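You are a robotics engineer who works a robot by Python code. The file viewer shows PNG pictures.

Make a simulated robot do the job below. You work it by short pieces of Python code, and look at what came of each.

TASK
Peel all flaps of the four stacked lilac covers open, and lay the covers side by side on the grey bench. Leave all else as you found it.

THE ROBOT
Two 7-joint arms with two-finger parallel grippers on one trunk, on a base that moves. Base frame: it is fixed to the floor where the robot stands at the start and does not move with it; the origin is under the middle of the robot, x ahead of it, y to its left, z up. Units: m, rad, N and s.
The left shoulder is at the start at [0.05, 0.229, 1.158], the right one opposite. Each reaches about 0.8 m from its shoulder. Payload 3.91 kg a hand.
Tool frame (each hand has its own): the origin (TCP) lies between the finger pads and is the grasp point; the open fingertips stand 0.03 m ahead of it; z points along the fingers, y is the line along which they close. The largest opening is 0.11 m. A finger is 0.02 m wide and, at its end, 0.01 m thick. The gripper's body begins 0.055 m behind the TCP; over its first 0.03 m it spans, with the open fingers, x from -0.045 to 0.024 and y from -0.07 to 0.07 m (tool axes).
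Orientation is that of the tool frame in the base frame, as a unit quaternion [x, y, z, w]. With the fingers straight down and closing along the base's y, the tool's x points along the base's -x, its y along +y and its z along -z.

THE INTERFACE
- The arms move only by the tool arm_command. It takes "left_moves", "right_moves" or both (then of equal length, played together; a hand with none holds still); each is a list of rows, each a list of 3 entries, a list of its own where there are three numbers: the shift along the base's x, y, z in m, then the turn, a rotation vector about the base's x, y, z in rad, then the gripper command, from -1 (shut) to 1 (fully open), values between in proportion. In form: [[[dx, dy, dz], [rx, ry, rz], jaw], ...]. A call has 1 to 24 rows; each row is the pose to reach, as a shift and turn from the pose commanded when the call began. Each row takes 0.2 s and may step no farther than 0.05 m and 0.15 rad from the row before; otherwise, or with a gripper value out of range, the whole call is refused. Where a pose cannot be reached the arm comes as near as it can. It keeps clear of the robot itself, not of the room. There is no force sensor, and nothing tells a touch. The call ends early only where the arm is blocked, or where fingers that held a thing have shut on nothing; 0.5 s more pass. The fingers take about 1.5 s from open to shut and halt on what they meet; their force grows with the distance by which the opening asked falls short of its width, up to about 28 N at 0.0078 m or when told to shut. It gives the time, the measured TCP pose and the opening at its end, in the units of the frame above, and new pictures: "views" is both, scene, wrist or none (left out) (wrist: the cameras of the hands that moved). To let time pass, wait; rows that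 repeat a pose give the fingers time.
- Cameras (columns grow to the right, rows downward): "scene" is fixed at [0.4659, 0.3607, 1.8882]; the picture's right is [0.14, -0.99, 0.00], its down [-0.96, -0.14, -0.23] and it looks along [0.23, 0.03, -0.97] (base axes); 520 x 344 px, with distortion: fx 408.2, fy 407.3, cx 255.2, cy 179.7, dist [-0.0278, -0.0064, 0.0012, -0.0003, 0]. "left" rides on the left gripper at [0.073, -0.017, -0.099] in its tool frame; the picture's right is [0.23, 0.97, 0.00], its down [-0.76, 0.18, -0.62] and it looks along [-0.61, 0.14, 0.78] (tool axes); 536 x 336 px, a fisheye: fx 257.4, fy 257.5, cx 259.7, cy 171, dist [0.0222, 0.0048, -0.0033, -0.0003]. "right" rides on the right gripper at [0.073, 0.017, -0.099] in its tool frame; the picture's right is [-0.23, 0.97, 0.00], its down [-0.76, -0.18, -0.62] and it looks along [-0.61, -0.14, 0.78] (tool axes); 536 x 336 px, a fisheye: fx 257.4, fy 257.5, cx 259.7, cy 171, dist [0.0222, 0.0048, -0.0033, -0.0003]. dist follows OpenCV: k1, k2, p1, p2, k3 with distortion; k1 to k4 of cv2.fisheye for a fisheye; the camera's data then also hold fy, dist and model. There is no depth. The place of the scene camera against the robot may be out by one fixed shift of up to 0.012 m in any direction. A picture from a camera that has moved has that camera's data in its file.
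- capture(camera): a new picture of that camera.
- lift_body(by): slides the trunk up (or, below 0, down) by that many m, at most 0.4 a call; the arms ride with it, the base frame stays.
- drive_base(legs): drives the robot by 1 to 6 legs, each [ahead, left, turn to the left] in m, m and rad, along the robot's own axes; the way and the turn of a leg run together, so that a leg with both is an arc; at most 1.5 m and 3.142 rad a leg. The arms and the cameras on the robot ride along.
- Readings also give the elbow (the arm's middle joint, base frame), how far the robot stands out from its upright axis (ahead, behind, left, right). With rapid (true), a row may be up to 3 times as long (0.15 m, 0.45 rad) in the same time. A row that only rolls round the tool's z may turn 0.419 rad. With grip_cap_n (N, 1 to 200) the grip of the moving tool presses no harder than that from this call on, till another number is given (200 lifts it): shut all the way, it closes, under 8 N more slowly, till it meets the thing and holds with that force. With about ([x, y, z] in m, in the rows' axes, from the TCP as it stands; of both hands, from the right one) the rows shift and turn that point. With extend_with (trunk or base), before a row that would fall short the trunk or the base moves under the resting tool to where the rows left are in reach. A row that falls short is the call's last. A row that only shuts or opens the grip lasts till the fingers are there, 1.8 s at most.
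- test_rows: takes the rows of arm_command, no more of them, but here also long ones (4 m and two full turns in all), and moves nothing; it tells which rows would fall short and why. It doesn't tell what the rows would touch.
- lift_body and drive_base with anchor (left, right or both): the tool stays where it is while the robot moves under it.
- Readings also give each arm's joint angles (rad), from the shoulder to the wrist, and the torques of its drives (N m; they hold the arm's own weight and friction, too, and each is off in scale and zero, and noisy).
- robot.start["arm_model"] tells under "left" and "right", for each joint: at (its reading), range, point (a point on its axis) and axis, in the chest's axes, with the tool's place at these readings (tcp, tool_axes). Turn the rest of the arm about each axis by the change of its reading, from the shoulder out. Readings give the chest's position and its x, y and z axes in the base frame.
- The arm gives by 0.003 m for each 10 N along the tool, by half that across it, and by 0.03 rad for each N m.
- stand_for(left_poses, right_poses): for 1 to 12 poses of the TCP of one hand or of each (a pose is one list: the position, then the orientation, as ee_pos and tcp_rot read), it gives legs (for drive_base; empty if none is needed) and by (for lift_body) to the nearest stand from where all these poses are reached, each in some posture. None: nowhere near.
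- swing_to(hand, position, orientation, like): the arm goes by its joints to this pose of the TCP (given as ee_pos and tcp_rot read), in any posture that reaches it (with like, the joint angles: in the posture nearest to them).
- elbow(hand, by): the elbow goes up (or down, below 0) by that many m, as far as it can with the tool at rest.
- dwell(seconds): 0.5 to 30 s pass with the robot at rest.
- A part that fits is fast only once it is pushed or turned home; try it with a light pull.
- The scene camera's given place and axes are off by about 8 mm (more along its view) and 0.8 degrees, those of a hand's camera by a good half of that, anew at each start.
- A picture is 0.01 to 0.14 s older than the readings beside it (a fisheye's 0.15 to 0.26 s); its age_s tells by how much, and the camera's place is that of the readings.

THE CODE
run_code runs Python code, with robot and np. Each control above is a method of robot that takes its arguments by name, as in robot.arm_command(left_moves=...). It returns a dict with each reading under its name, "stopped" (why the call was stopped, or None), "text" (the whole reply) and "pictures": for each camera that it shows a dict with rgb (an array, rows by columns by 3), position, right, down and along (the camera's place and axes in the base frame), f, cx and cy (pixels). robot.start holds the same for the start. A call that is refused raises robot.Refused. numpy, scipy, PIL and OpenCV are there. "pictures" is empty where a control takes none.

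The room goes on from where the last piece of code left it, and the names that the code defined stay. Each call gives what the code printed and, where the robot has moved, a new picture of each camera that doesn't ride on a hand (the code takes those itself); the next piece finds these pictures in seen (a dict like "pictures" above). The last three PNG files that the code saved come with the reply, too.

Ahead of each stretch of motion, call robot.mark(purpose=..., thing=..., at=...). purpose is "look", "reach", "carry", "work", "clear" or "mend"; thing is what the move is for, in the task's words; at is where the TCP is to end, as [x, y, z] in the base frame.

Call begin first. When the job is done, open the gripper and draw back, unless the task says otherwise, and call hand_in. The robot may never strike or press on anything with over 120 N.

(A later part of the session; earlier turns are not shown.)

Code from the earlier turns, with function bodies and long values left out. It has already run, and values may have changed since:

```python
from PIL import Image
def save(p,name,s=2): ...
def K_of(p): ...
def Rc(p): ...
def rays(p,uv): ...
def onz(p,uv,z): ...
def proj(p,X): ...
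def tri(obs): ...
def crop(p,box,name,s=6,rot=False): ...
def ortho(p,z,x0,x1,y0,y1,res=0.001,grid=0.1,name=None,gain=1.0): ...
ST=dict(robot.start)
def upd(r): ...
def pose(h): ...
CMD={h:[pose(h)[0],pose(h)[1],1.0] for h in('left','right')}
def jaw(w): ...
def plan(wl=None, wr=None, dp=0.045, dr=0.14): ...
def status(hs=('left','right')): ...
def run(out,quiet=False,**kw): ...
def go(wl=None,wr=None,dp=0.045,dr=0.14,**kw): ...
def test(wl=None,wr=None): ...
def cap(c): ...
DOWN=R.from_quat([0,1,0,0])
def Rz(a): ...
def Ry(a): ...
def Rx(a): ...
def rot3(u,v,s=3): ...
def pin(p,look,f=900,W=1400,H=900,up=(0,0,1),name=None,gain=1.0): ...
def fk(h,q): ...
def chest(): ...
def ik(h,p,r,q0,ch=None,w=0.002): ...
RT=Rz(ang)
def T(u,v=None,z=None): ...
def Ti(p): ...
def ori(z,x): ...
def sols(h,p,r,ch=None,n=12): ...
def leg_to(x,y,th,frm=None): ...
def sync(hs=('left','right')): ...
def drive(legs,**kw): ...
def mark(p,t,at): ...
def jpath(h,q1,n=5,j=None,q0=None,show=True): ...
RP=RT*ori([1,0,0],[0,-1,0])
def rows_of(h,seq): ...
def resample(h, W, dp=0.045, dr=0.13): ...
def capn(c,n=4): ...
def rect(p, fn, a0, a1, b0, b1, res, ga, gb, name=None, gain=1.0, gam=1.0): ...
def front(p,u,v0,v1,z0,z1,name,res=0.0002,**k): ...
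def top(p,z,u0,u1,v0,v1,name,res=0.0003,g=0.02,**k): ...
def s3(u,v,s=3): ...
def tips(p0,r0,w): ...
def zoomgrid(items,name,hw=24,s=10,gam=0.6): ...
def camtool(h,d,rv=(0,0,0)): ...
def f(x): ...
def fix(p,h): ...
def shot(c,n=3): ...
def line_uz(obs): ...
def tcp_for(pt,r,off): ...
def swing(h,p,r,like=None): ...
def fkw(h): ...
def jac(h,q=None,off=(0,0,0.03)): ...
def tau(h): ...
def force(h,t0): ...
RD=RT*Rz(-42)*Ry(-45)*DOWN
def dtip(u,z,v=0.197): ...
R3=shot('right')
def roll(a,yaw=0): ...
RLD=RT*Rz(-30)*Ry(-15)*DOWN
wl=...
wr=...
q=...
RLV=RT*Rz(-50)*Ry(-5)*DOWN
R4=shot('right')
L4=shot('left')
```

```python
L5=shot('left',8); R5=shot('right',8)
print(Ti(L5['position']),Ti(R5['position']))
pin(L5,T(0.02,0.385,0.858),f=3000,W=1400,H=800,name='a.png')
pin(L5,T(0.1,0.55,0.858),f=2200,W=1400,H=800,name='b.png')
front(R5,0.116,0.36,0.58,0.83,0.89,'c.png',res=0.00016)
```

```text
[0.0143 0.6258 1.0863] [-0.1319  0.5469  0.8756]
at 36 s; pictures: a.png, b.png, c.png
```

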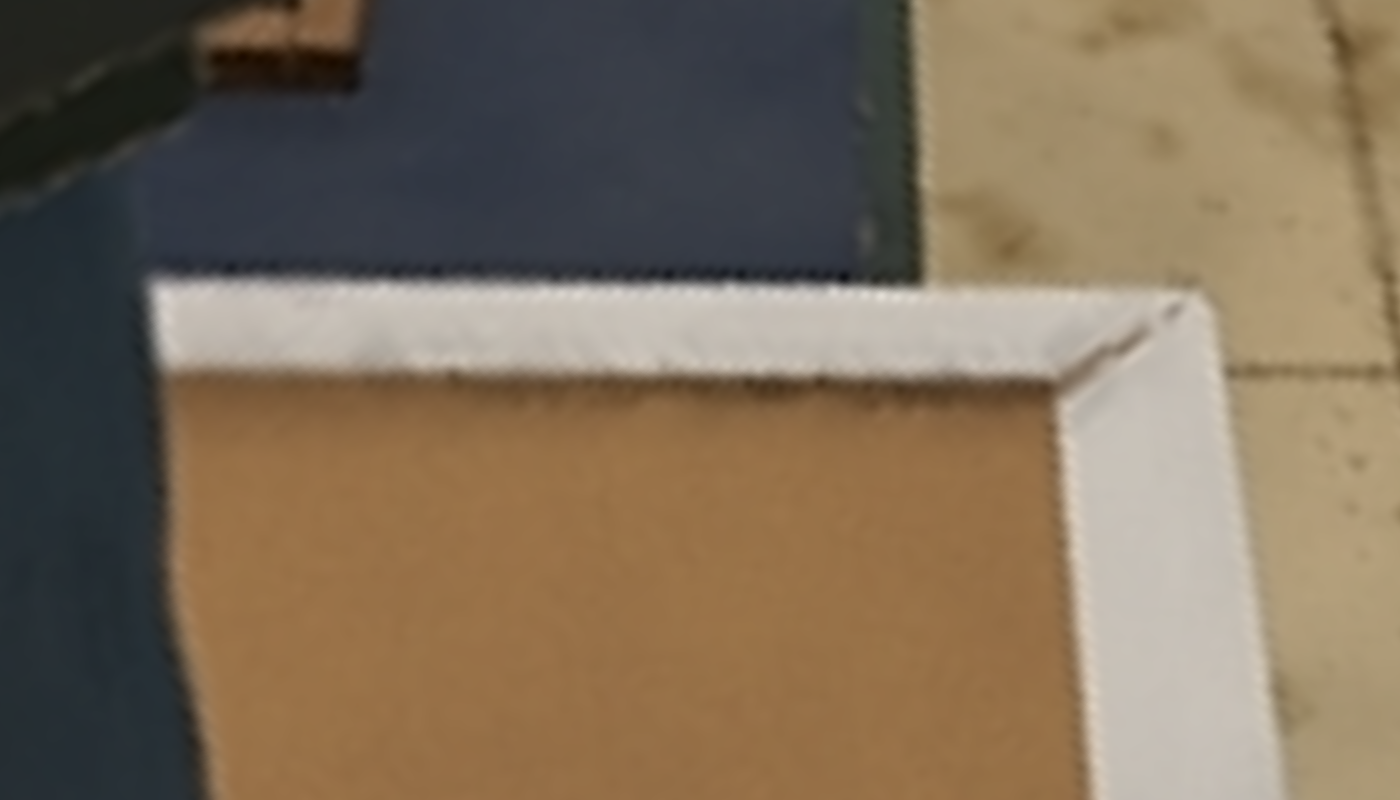

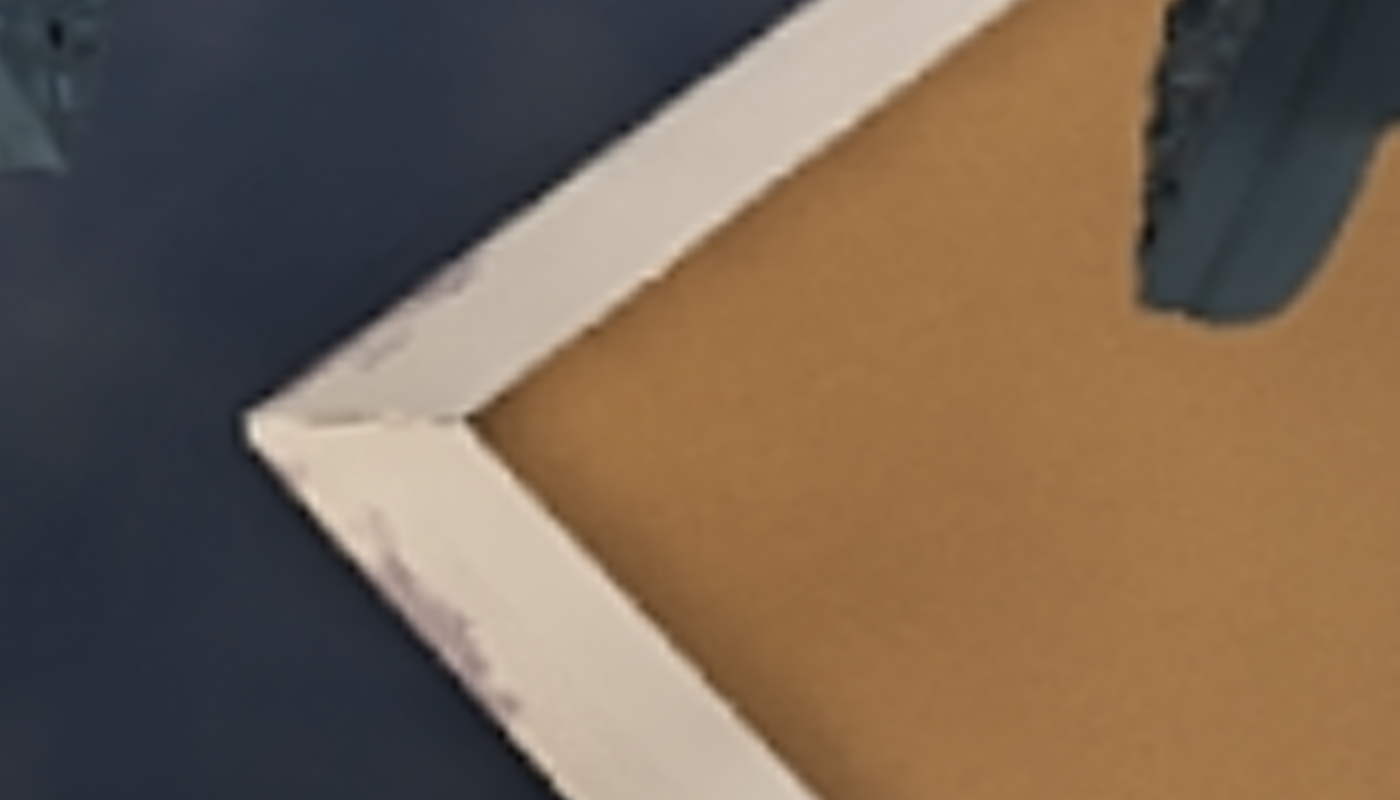

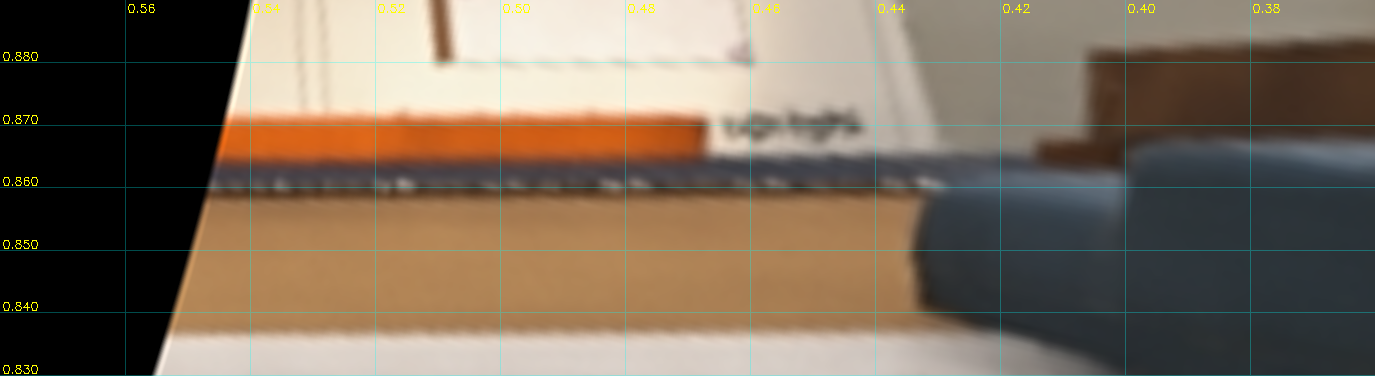

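```python
RV=RT*Rz(-90)*DOWN
WV=0.05
def padB(u,z,v=0.48): return T(u+WV/2,v,z+0.03)
def meas(h): return Ti((pose(h)[0]+fkw(h))/2)
def rep(h,t0,lab=''): print(lab,'F',force(h,t0).round(1),'err',((Ti(pose(h)[0])-Ti(CMD[h][0]))*1000).round(1),((Ti(fkw(h))-Ti(CMD[h][0]))*1000).round(1),'w',ST[h+'_gripper_width'])
wl=[(padB(0.106,0.885),RV,jaw(WV)),(padB(0.106,0.866),RV,None,0.01),(padB(0.106,0.862),RV,None)]
test(wl)
mark('reach','back flap of the first cover',wl[-1][0])
go(wl)
t0=tau('left'); tr0=tau('right'); rep('left',t0)
for z in(0.8595,0.858):
    go(wl=[(padB(0.106,z),RV,None)],quiet=True); rep('left',t0,z)
L6=shot('left'); R6=shot('right')
pin(L6,T(0.115,0.49,0.858),f=1800,W=1200,H=700,name='a.png')
front(R6,0.106,0.42,0.54,0.84,0.89,'c.png',res=0.00012)
```

```text
every row is in reach
left pos [0.6687 0.5117 0.8914] err [-0.0003  0.0005 -0.0006] rerr [ 0.003 -0.    -0.001] w 0.0502 
   q [1.307, 0.4, -1.37, 1.208, 1.311, -1.574, -0.794] tau [17.84, 0.98, 5.55, 1.41, 0.05, 0.01, 0.03] elb [0.4822, 0.7469, 1.0855]
t 38.6 base [0.0938, 0.473, -0.169] chest [0.0945, 0.4743, 1.1583]
 F [0. 0. 0.] err [-0.4  0.4 -0.6] [ 0.3 -1.2 -1. ] w 0.0502
0.8595 F [-0.4 -0.3  0.8] err [ 0.2  1.5 -1.4] [ 0.5 -0.5 -0. ] w 0.0502
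0.858 F [-0.2 -0.3  1.1] err [ 0.2  1.3 -0.9] [ 0.6 -0.3  0.3] w 0.0502
at 40 s; pictures: scene, a.png, c.png
```

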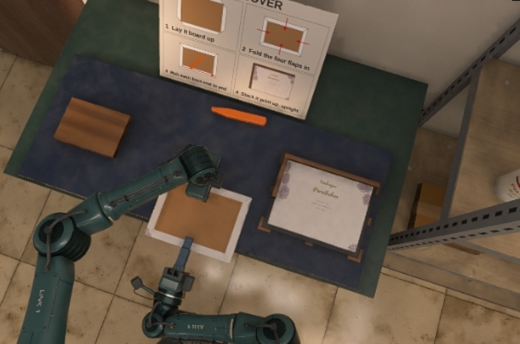

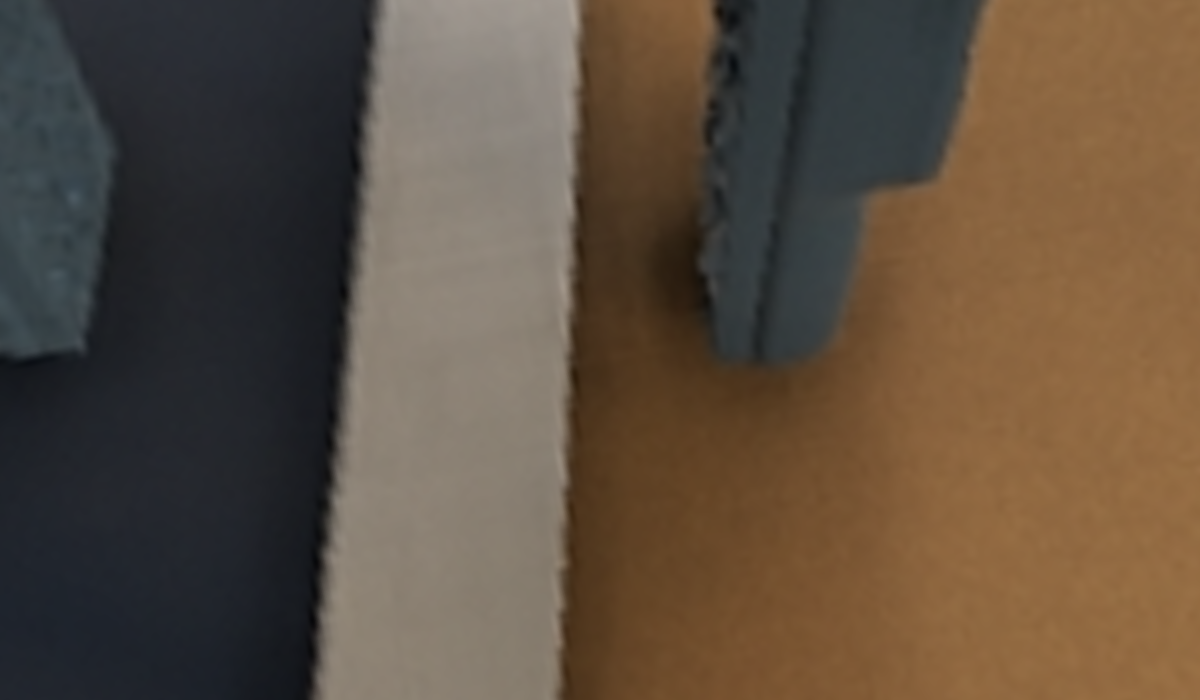

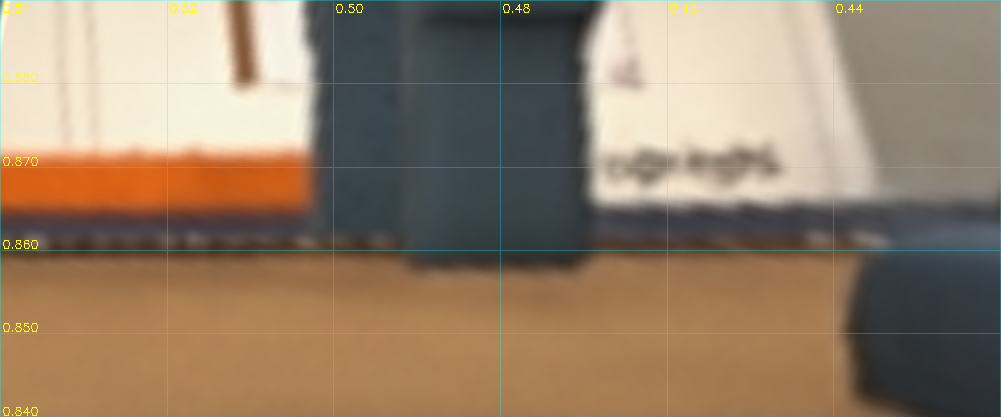

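```python
mark('work','back flap of the first cover',padB(0.15,0.86))
tiles=[]
def peek(h,pt,f=1500,W=700,H=450): tiles.append(pin(shot(h,2),pt,f=f,W=W,H=H,gain=1.2)['rgb'])
def showtiles(name='a.png',n=2):
    t=list(tiles); tiles.clear()
    while len(t)%n: t.append(t[0]*0)
    Image.fromarray(np.vstack([np.hstack(t[i:i+n]) for i in range(0,len(t),n)])).save(name)
go(wl=[(padB(0.1175,0.858),RV,None,0.003)],quiet=True); rep('left',t0)
peek('left',T(0.125,0.49,0.86)); peek('right',T(0.115,0.49,0.865),2000)
go(wl=[(padB(0.1185,0.861),RV,None,0.0015),(padB(0.1205,0.864),RV,None,0.002)],quiet=True); rep('left',t0)
peek('left',T(0.125,0.49,0.86)); peek('right',T(0.115,0.49,0.865),2000)
showtiles()
```

```text
F [-1.3 -0.3  0.5] err [ 0.2 -0.6 -0.4] [ 0.3 -1.  -0.3] w 0.0504
 F [-0.5 -0.4  0.3] err [ 1.4  1.4 -1. ] [ 0.9  0.9 -0.6] w 0.0501
at 42 s; pictures: scene, a.png
```

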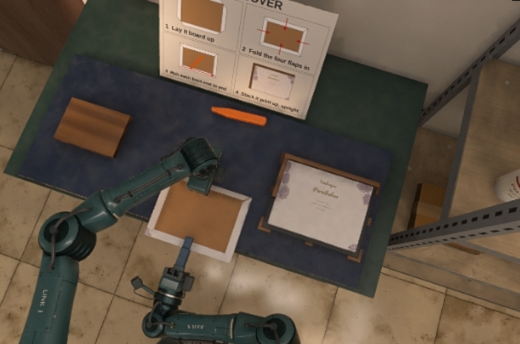

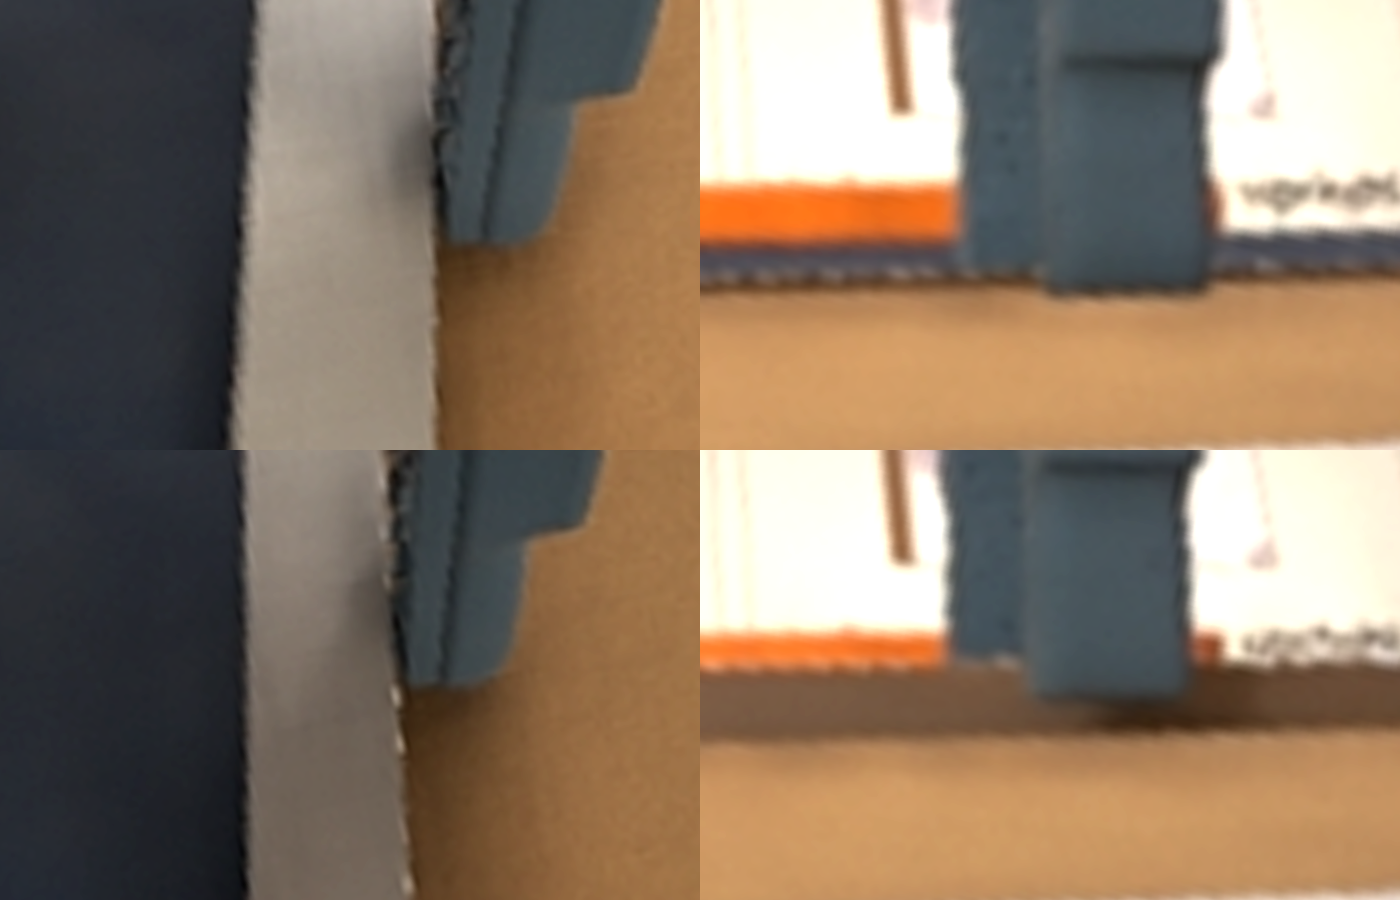

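```python
go(wl=[(padB(0.126,0.866),RV,None,0.003),(padB(0.135,0.865),RV,None,0.005),(padB(0.146,0.861),RV,None,0.005),(padB(0.151,0.8565),RV,None,0.003)],quiet=True); rep('left',t0)
peek('left',T(0.135,0.49,0.86)); peek('right',T(0.115,0.49,0.865),2000)
go(wl=[(padB(0.153,0.885),RV,None,0.015)],quiet=True); rep('left',t0)
peek('left',T(0.135,0.49,0.86)); peek('right',T(0.115,0.49,0.865),2000)
showtiles()
L6=shot('left'); R6=shot('right')
top(L6,0.858,0.04,0.2,0.33,0.58,'b.png',res=0.00025)
front(R6,0.14,0.40,0.56,0.84,0.89,'c.png',res=0.00012)
```

```text
F [-0.5 -0.3 -0.2] err [-0.3  0.8 -0.6] [-0.1  0.1 -1.4] w 0.0501
 F [ 0.4 -0.4 -1. ] err [-1.  -0.5  0.1] [-0.3 -0.6 -1.1] w 0.0502
at 46 s; pictures: scene, a.png, b.png, c.png
```

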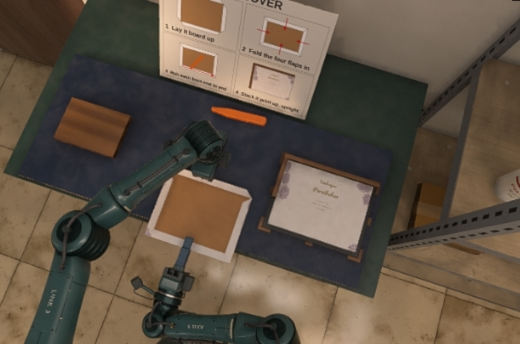

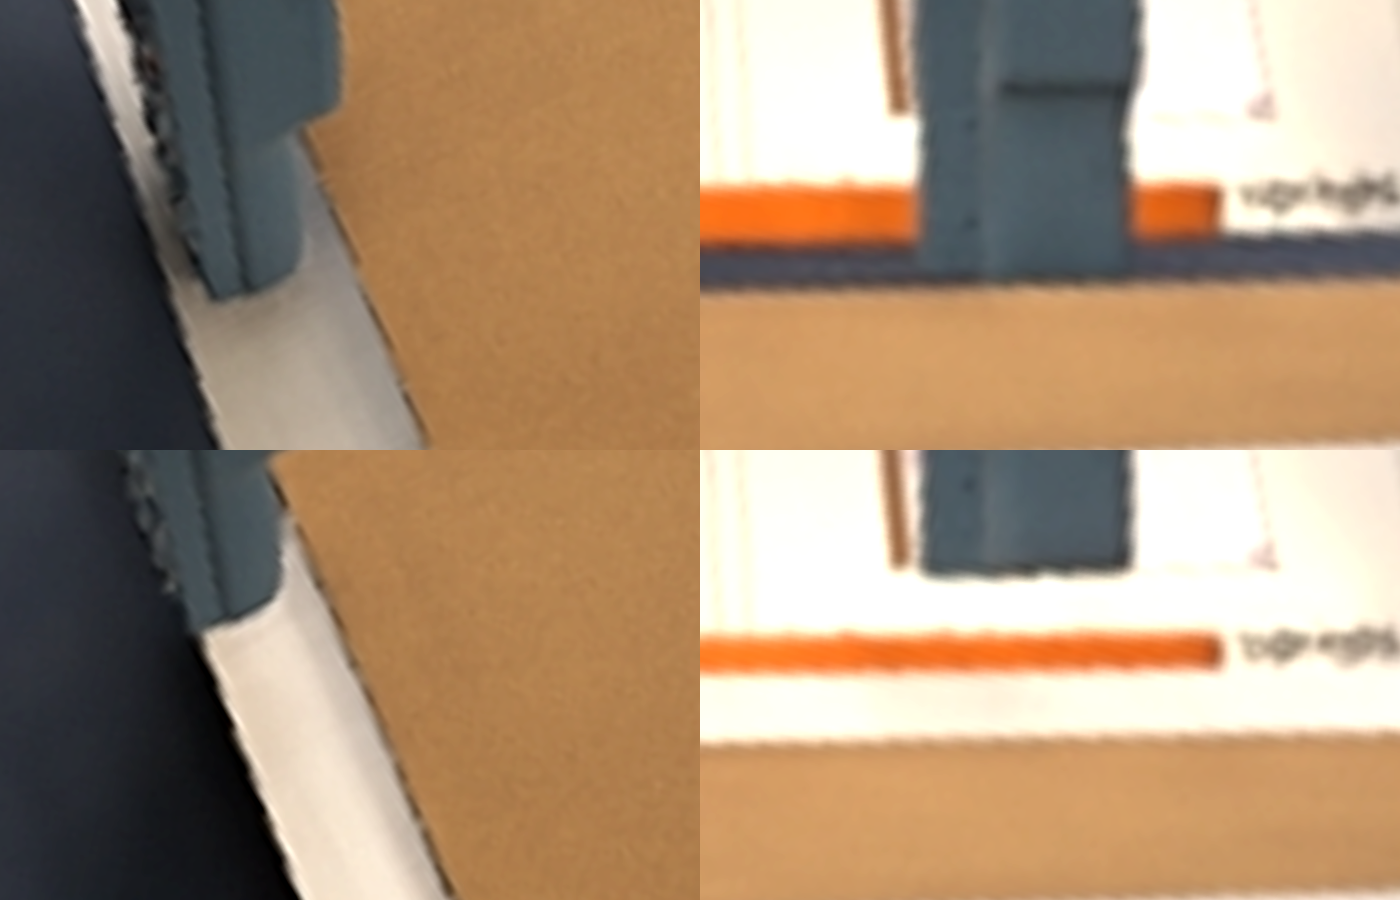

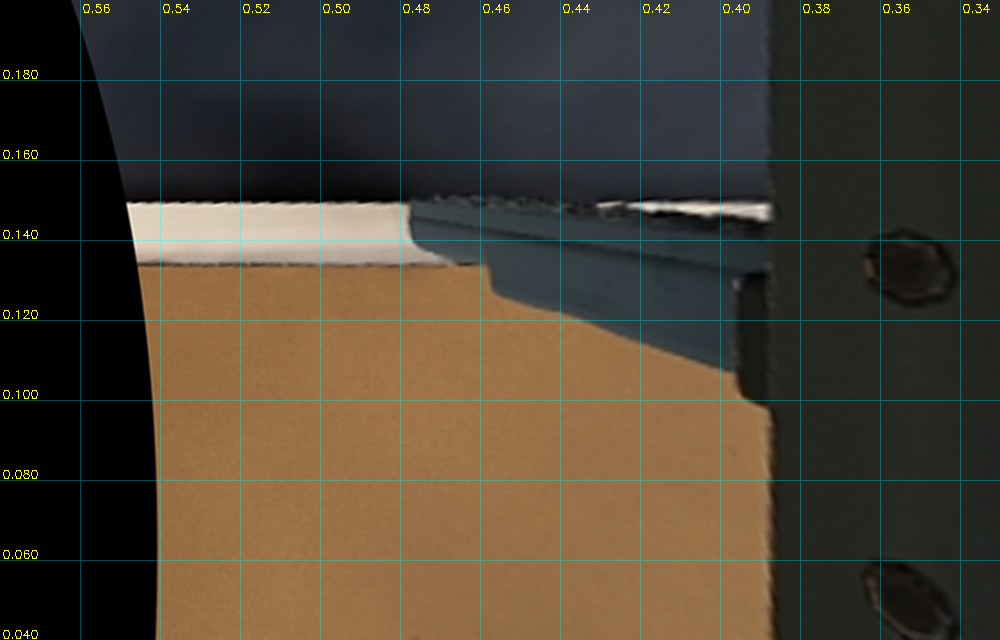

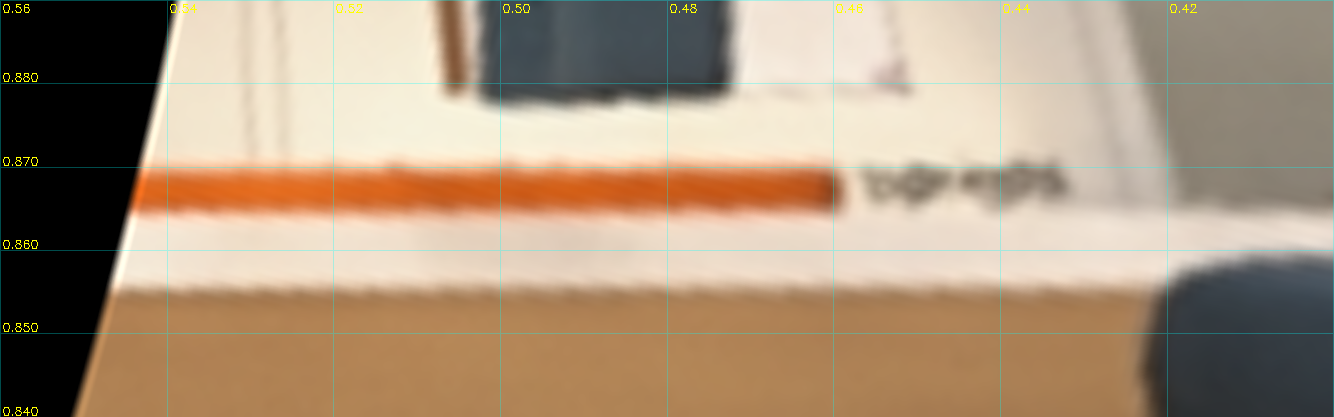

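```python
L7=shot('left'); R7=shot('right')
print(Ti(L7['tool'][0]),Ti(L6['tool'][0]),Ti(R7['position']),Ti(R6['position']),R7['age_s'],R6['age_s'])
front(R7,0.14,0.40,0.56,0.84,0.90,'c.png',res=0.00012)
top(L7,0.857,0.04,0.2,0.33,0.58,'b.png',res=0.00025)
top(shot('scene',6),0.857,-0.1,0.2,0.3,0.66,'a.png',res=0.0004,gam=0.7)
```

```text
[0.1775 0.4801 0.9144] [0.1775 0.4801 0.9144] [-0.1314  0.5471  0.8747] [-0.1314  0.5471  0.8747] 0.213 0.213
at 46 s; pictures: c.png, b.png, a.png
```

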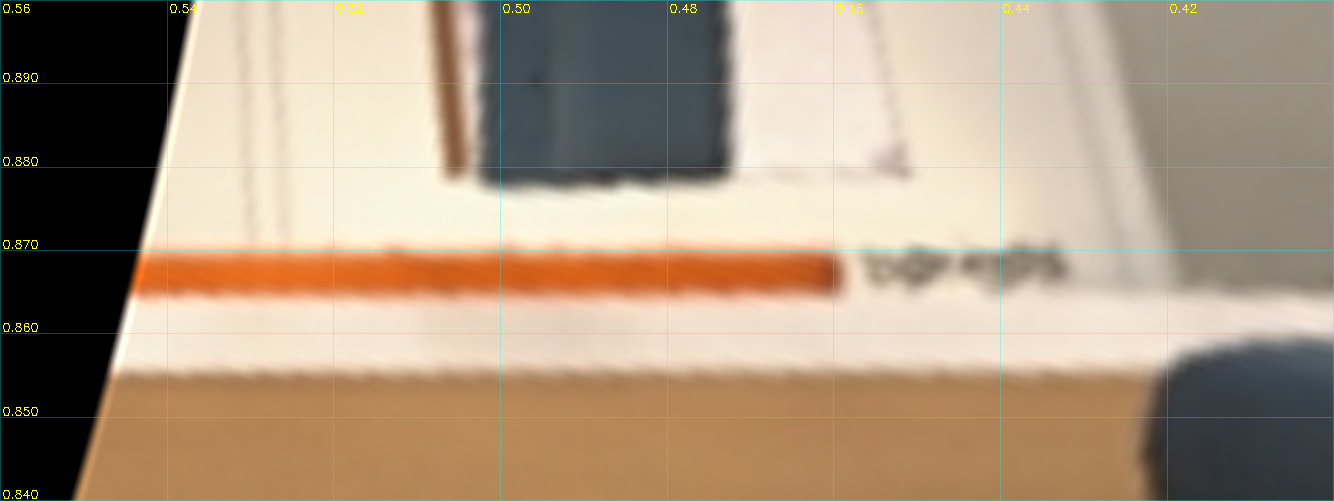

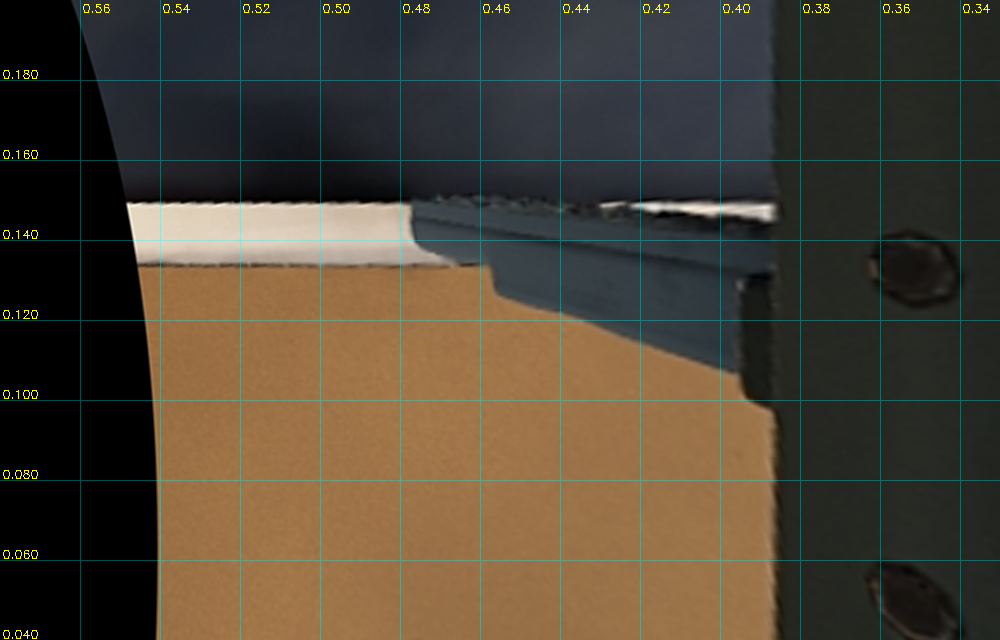

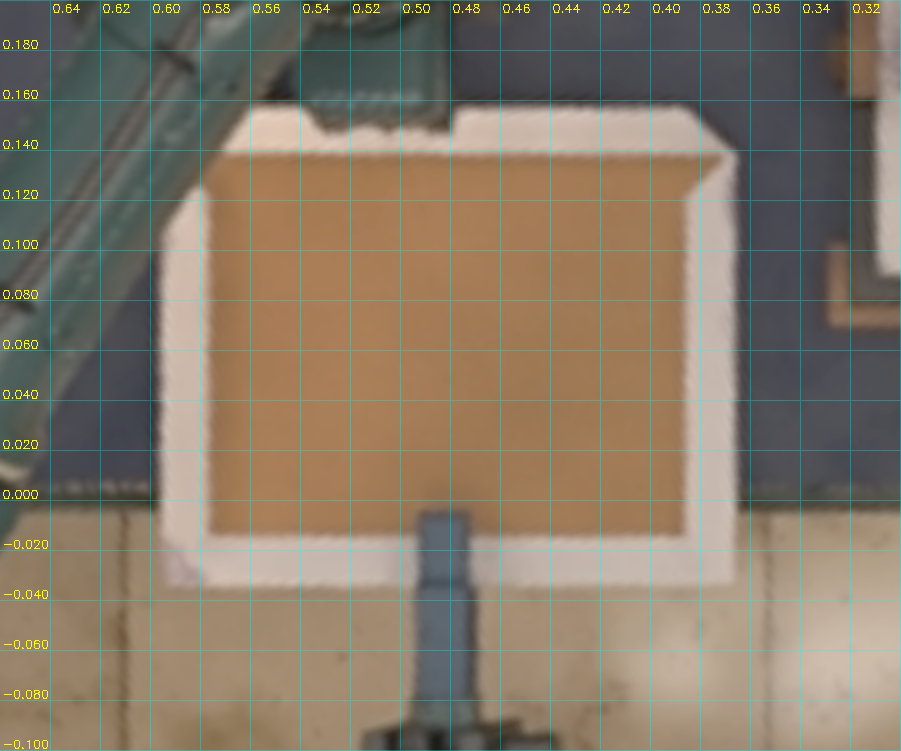

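```python
def wait(s=0.5): return upd(robot.dwell(seconds=s))
wait(3)
L7=shot('left'); R7=shot('right')
front(R7,0.14,0.40,0.56,0.84,0.90,'c.png',res=0.00012)
top(L7,0.857,0.04,0.2,0.33,0.58,'b.png',res=0.00025)
print(Ti(L7['position']),Ti(R7['position']))
```

```text
[0.1597 0.5528 1.018 ] [-0.1314  0.5472  0.8748]
at 49 s; pictures: scene, c.png, b.png
```

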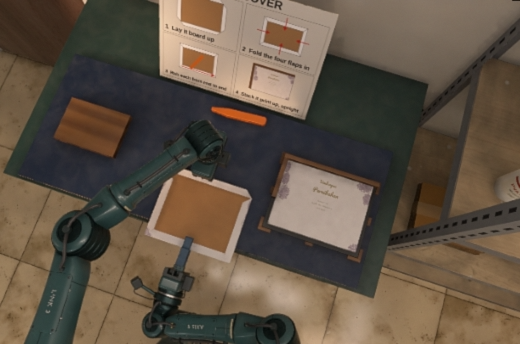

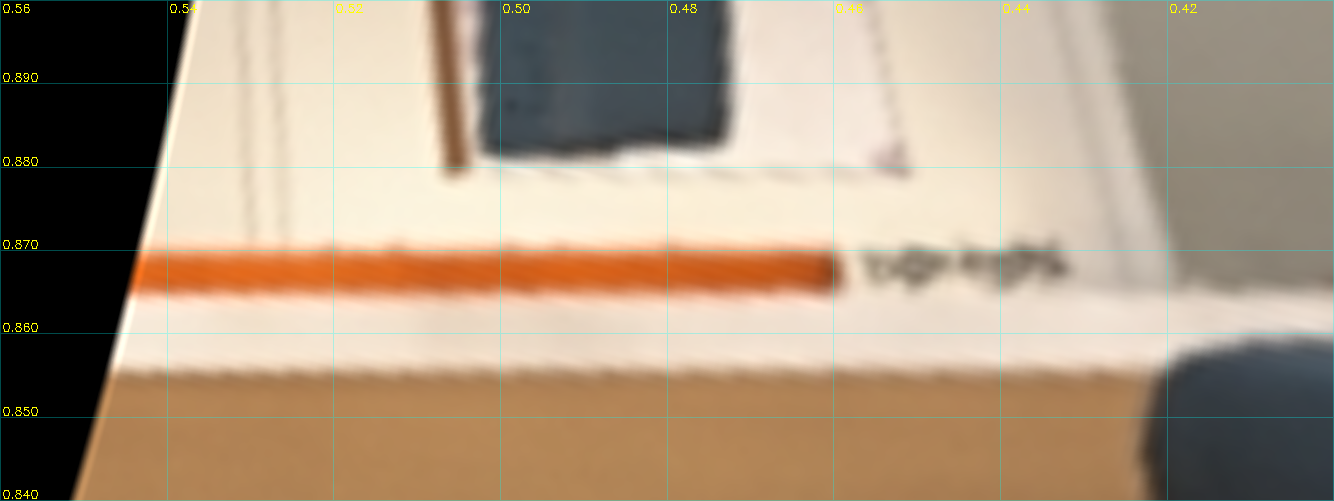

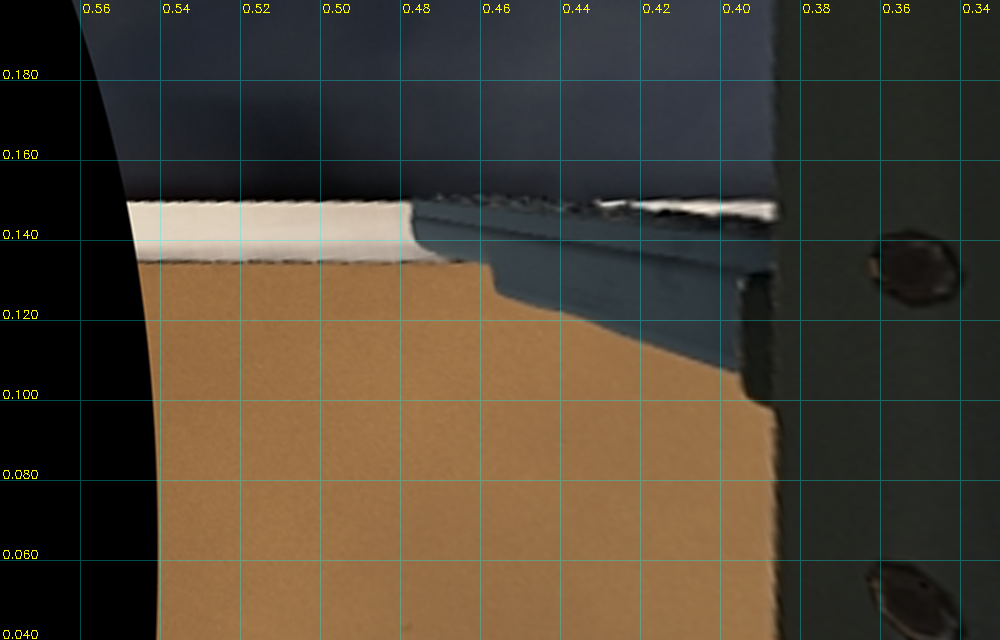

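```python
RH=roll(180)
def hold(dz=0): return (T(-0.036,0.48,0.859+dz),RH,-1)
mark('work','back flap of the first cover',padB(0.153,0.863))
go(wl=[(padB(0.153,0.875),RV,None,0.005),(padB(0.153,0.863),RV,None,0.004)],wr=[hold(0.012),hold(0.012)],quiet=True); rep('left',t0); rep('right',tr0)
wait(0.5)
L7=shot('left'); R7=shot('right')
a=front(R7,0.14,0.40,0.56,0.84,0.90,None,res=0.00012); b=top(L7,0.869,0.10,0.18,0.40,0.56,None,res=0.00024)
go(wl=[(padB(0.153,0.885),RV,None,0.008)],quiet=True); wait(0.5)
L7=shot('left'); R7=shot('right')
Image.fromarray(np.vstack([a,front(R7,0.14,0.40,0.56,0.84,0.90,None,res=0.00012)])).save('a.png')
Image.fromarray(np.hstack([b,top(L7,0.869,0.10,0.18,0.40,0.56,None,res=0.00024)])).save('b.png')
```

```text
F [-0.3 -0.6 -0. ] err [-0.7 -0.3  0.4] [-1.6 -1.4 -0.2] w 0.0502
 F [-0.   0.  -0.8] err [-1.4 -1.1  0. ] [-0.4 -0.8  0.2] w 0.0023
at 52 s; pictures: scene, a.png, b.png
```

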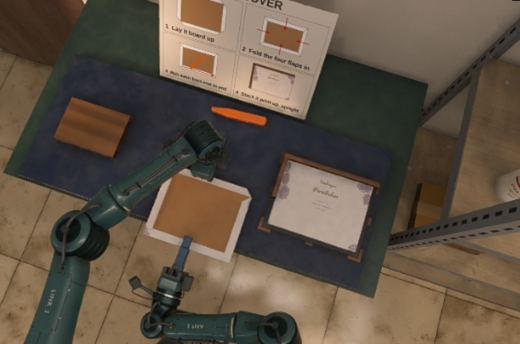

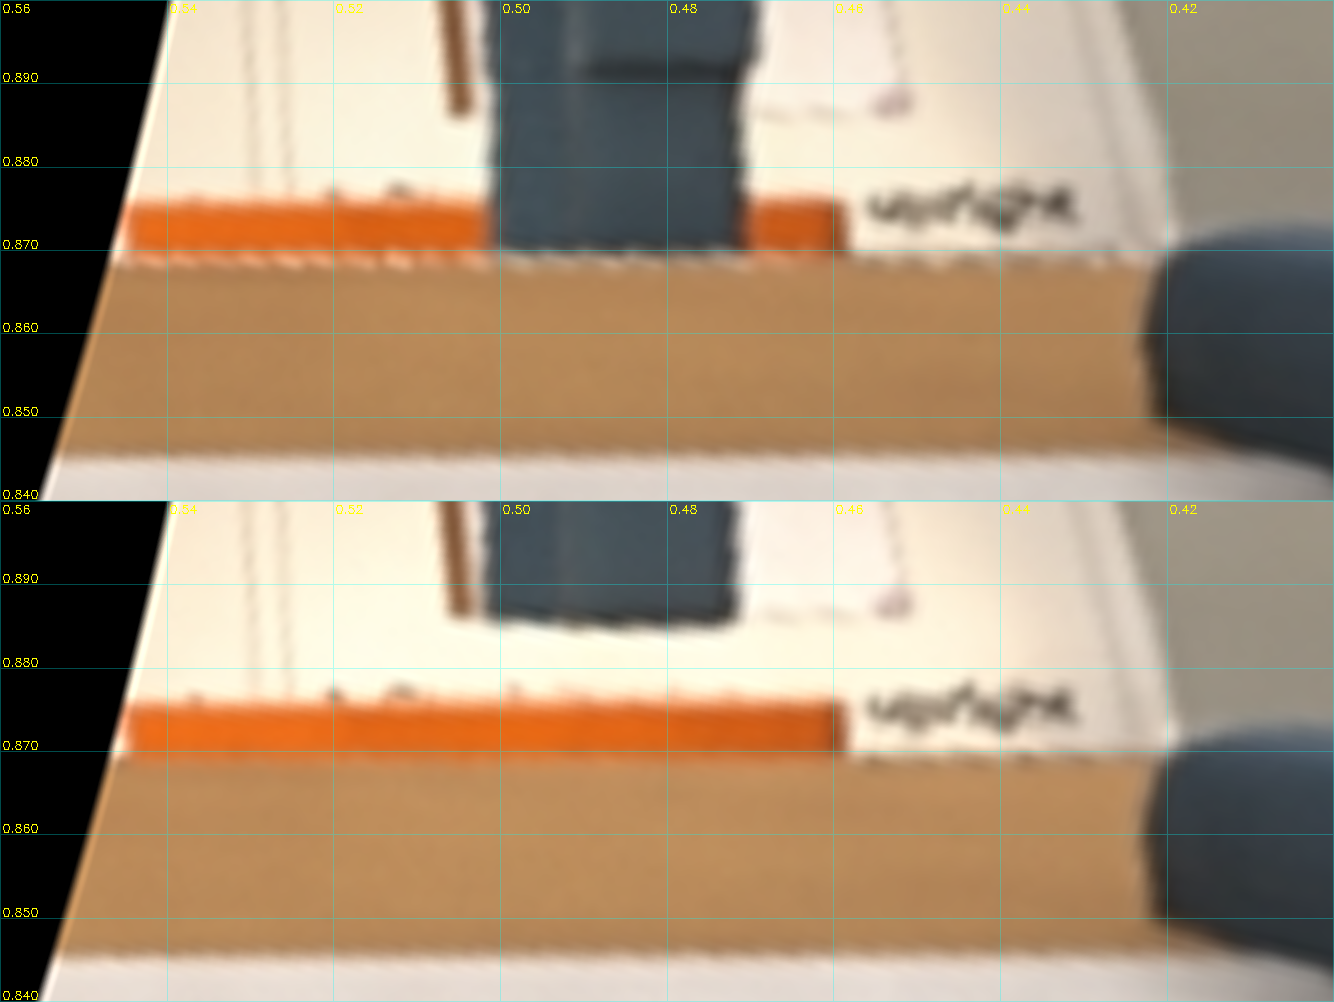

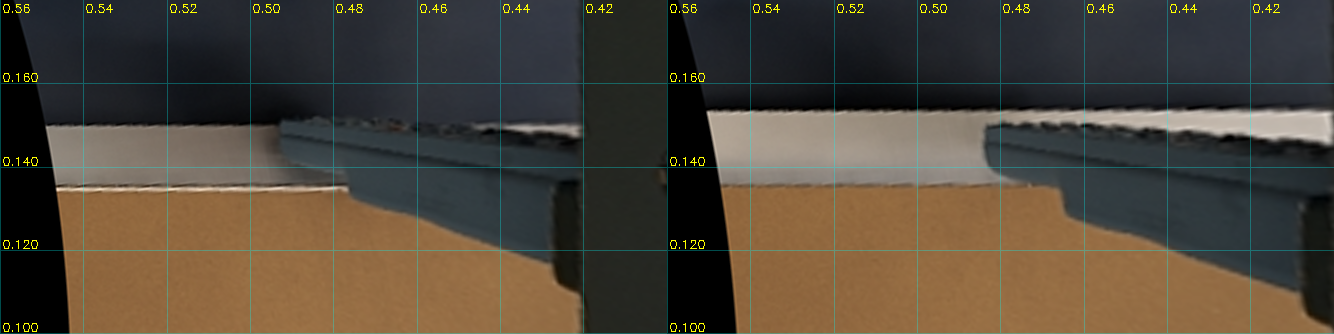

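```python
WV=0.03
def padpose(hinge,out,s,dz): return T(np.array(hinge)+np.array(out)*(s+WV/2)+[0,0,dz+0.03])
APP=[(-0.025,0.012,0.045),(-0.025,0.003,0.01)]
CATCH=[(-0.024,-0.001,0.004),(-0.017,-0.001,0.003),(-0.016,0.003,0.002),(-0.014,0.006,0.002)]
OVER=[(-0.0085,0.008,0.004),(0.0,0.007,0.006),(0.012,0.003,0.007),(0.0185,0.0005,0.007),(0.0185,-0.005,0.003),(0.019,-0.0055,0.003),(0.02,0.02,0.015)]
def pp(hinge,out,r,L): return [(padpose(hinge,out,s,dz),r,jaw(WV),d) for s,dz,d in L]
RS=RT*DOWN
hR=[0.04,0.366,0.8695]; oR=[0,-1,0]
wl=pp(hR,oR,RS,APP); test(wl+pp(hR,oR,RS,CATCH+OVER))
mark('reach','right flap of the first cover',wl[-1][0])
go(wl); t0=tau('left'); rep('left',t0)
L7=shot('left'); top(L7,0.8695,-0.04,0.16,0.30,0.52,'b.png',res=0.00025)
```

```text
Traceback (most recent call last):
  File "code32", line 10, in <module>
    wl=pp(hR,oR,RS,APP); test(wl+pp(hR,oR,RS,CATCH+OVER))
                         ~~~~^^^^^^^^^^^^^^^^^^^^^^^^^^^^
  File "code4", line 48, in test
    r=robot.test_rows(**{h+'_moves':rows_of(h,out[h]) for h in out}); print(r['text']); return r
Refused: the rows must be a list of 1 to 24 entries
at 52 s; pictures: none, as the robot has not moved
```

```python
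def test(wl=None,wr=None):
    out=plan(wl and [w[:3] for w in wl],wr and [w[:3] for w in wr],10,10)
    r=robot.test_rows(**{h+'_moves':rows_of(h,out[h]) for h in out}); print(r['text']); return 'every row' in r['text']
assert test(wl+pp(hR,oR,RS,CATCH+OVER))
mark('reach','right flap of the first cover',wl[-1][0])
go(wl); t0=tau('left'); rep('left',t0)
L7=shot('left'); top(L7,0.8695,-0.04,0.16,0.30,0.52,'b.png',res=0.00025); print(Ti(L7['position']))
```

```text
every row is in reach
left pos [0.5597 0.4265 0.9024] err [-0.0014  0.0016 -0.0001] rerr [0.005 0.006 0.001] w 0.0301 
   q [1.189, 0.278, -1.267, 1.527, 1.194, -1.74, 1.159] tau [15.63, -0.17, 5.61, 2.28, 0.01, 0.02, -0.06] elb [0.4725, 0.7105, 1.0483]
t 55.0 base [0.0939, 0.473, -0.169] chest [0.094, 0.4746, 1.1582]
 F [0. 0. 0.] err [-1.6  1.4 -0.1] [-0.4 -0.2  0.1] w 0.0301
[-0.0318  0.3585  1.0051]
at 55 s; pictures: scene, b.png
```

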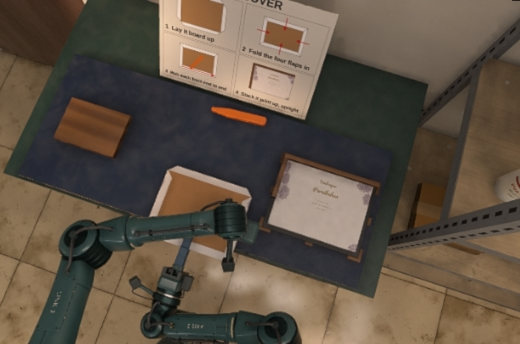

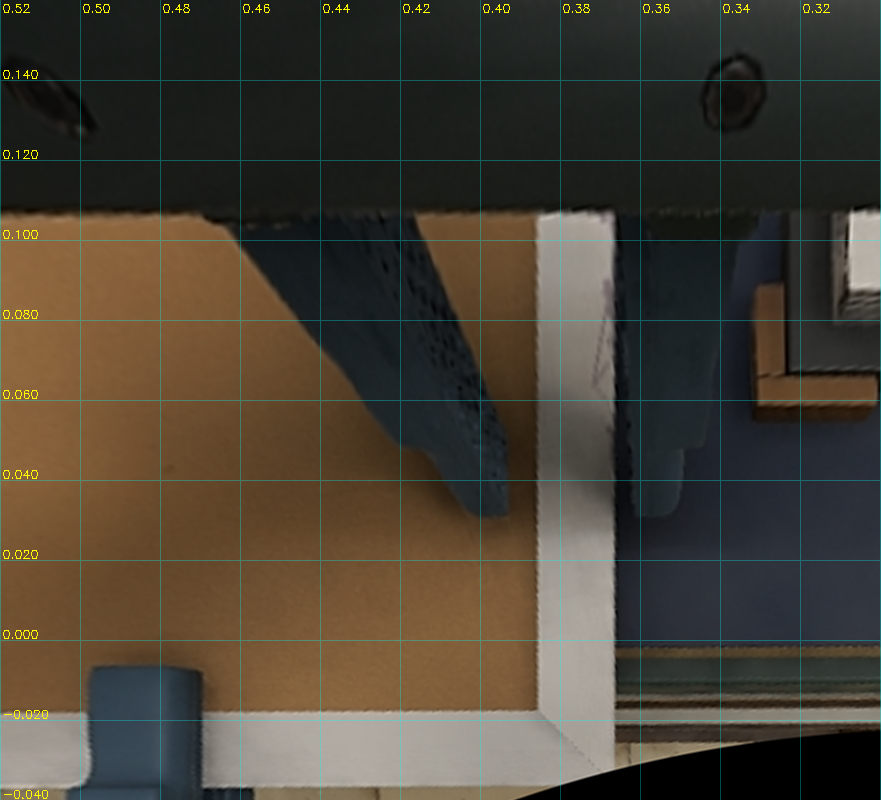

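```python
mark('work','right flap of the first cover',padpose(hR,oR,0.02,0.02))
go(pp(hR,oR,RS,CATCH),quiet=True); rep('left',t0)
L7=shot('left'); top(L7,0.8695,-0.04,0.16,0.30,0.52,'b.png',res=0.00025)
```

```text
F [-0.4  0.4  0.7] err [-0.7  0.4  0.5] [ 0.5 -0.2 -0. ] w 0.0301
at 57 s; pictures: scene, b.png
```

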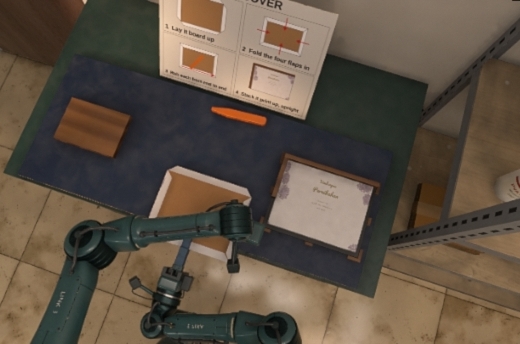

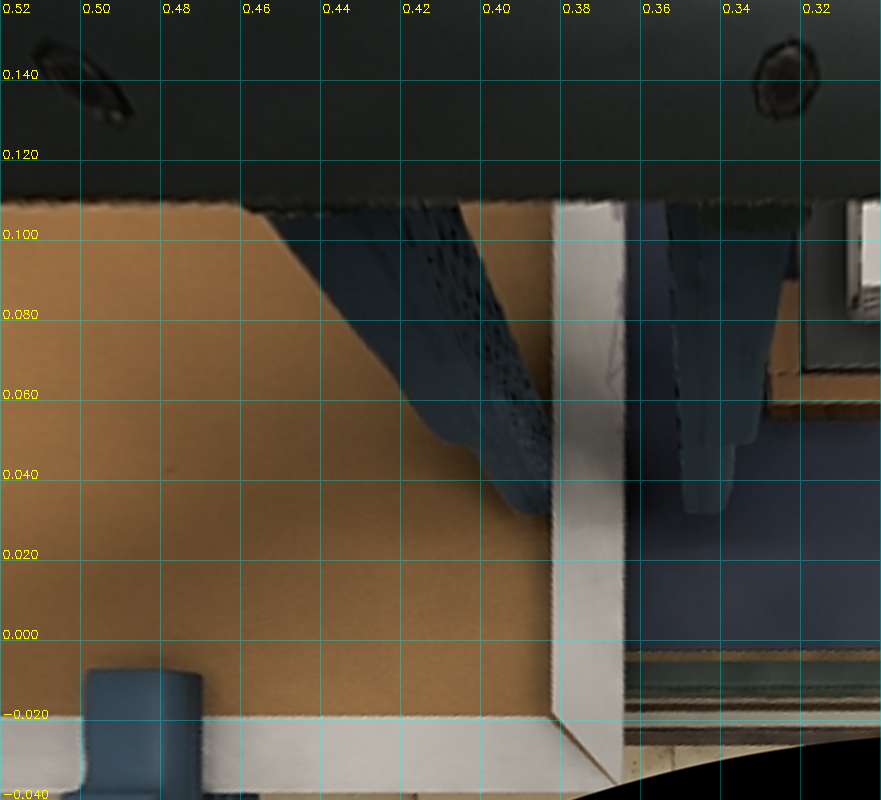

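```python
OVER=[(-0.012,0.010,0.003),(-0.007,0.011,0.005),(0.0,0.008,0.008),(0.012,0.003,0.007),(0.0185,0.0005,0.007),(0.0185,-0.005,0.003),(0.019,-0.0055,0.003),(0.02,0.02,0.015)]
go(pp(hR,oR,RS,OVER),quiet=True); rep('left',t0)
L7=shot('left'); top(L7,0.8695,-0.04,0.16,0.30,0.52,'a.png',res=0.00025)
hL=[0.04,0.5925,0.8695]; oL=[0,1,0]
wl=pp(hL,oL,RS,APP)
mark('reach','left flap of the first cover',wl[-1][0])
go(wl); t0=tau('left'); rep('left',t0)
L7=shot('left'); top(L7,0.8695,-0.04,0.16,0.44,0.66,'b.png',res=0.00025); print(Ti(L7['position']))
top(shot('scene',6),0.869,-0.1,0.2,0.3,0.66,'c.png',res=0.0004,gam=0.7)
```

```text
F [ 0.1 -0.1 -1.1] err [-0.1  0.1 -0.9] [-0.5 -0.3  0.4] w 0.0297
left pos [0.5977 0.6305 0.8988] err [ 0.0002  0.0024 -0.0037] rerr [-0.002  0.002  0.003] w 0.0297 
   q [1.114, 0.834, -1.171, 1.74, 1.285, -1.669, 0.826] tau [13.1, 1.96, 5.09, 1.44, -0.09, -0.15, 0.02] elb [0.4198, 0.8725, 1.0673]
t 62.3 base [0.0938, 0.473, -0.169] chest [0.0937, 0.475, 1.1559]
 F [0. 0. 0.] err [-0.2  2.4 -3.7] [-2.1  0.5 -3.9] w 0.0297
[-0.0334  0.5651  1.0023]
at 62 s; pictures: scene, a.png, b.png, c.png
```

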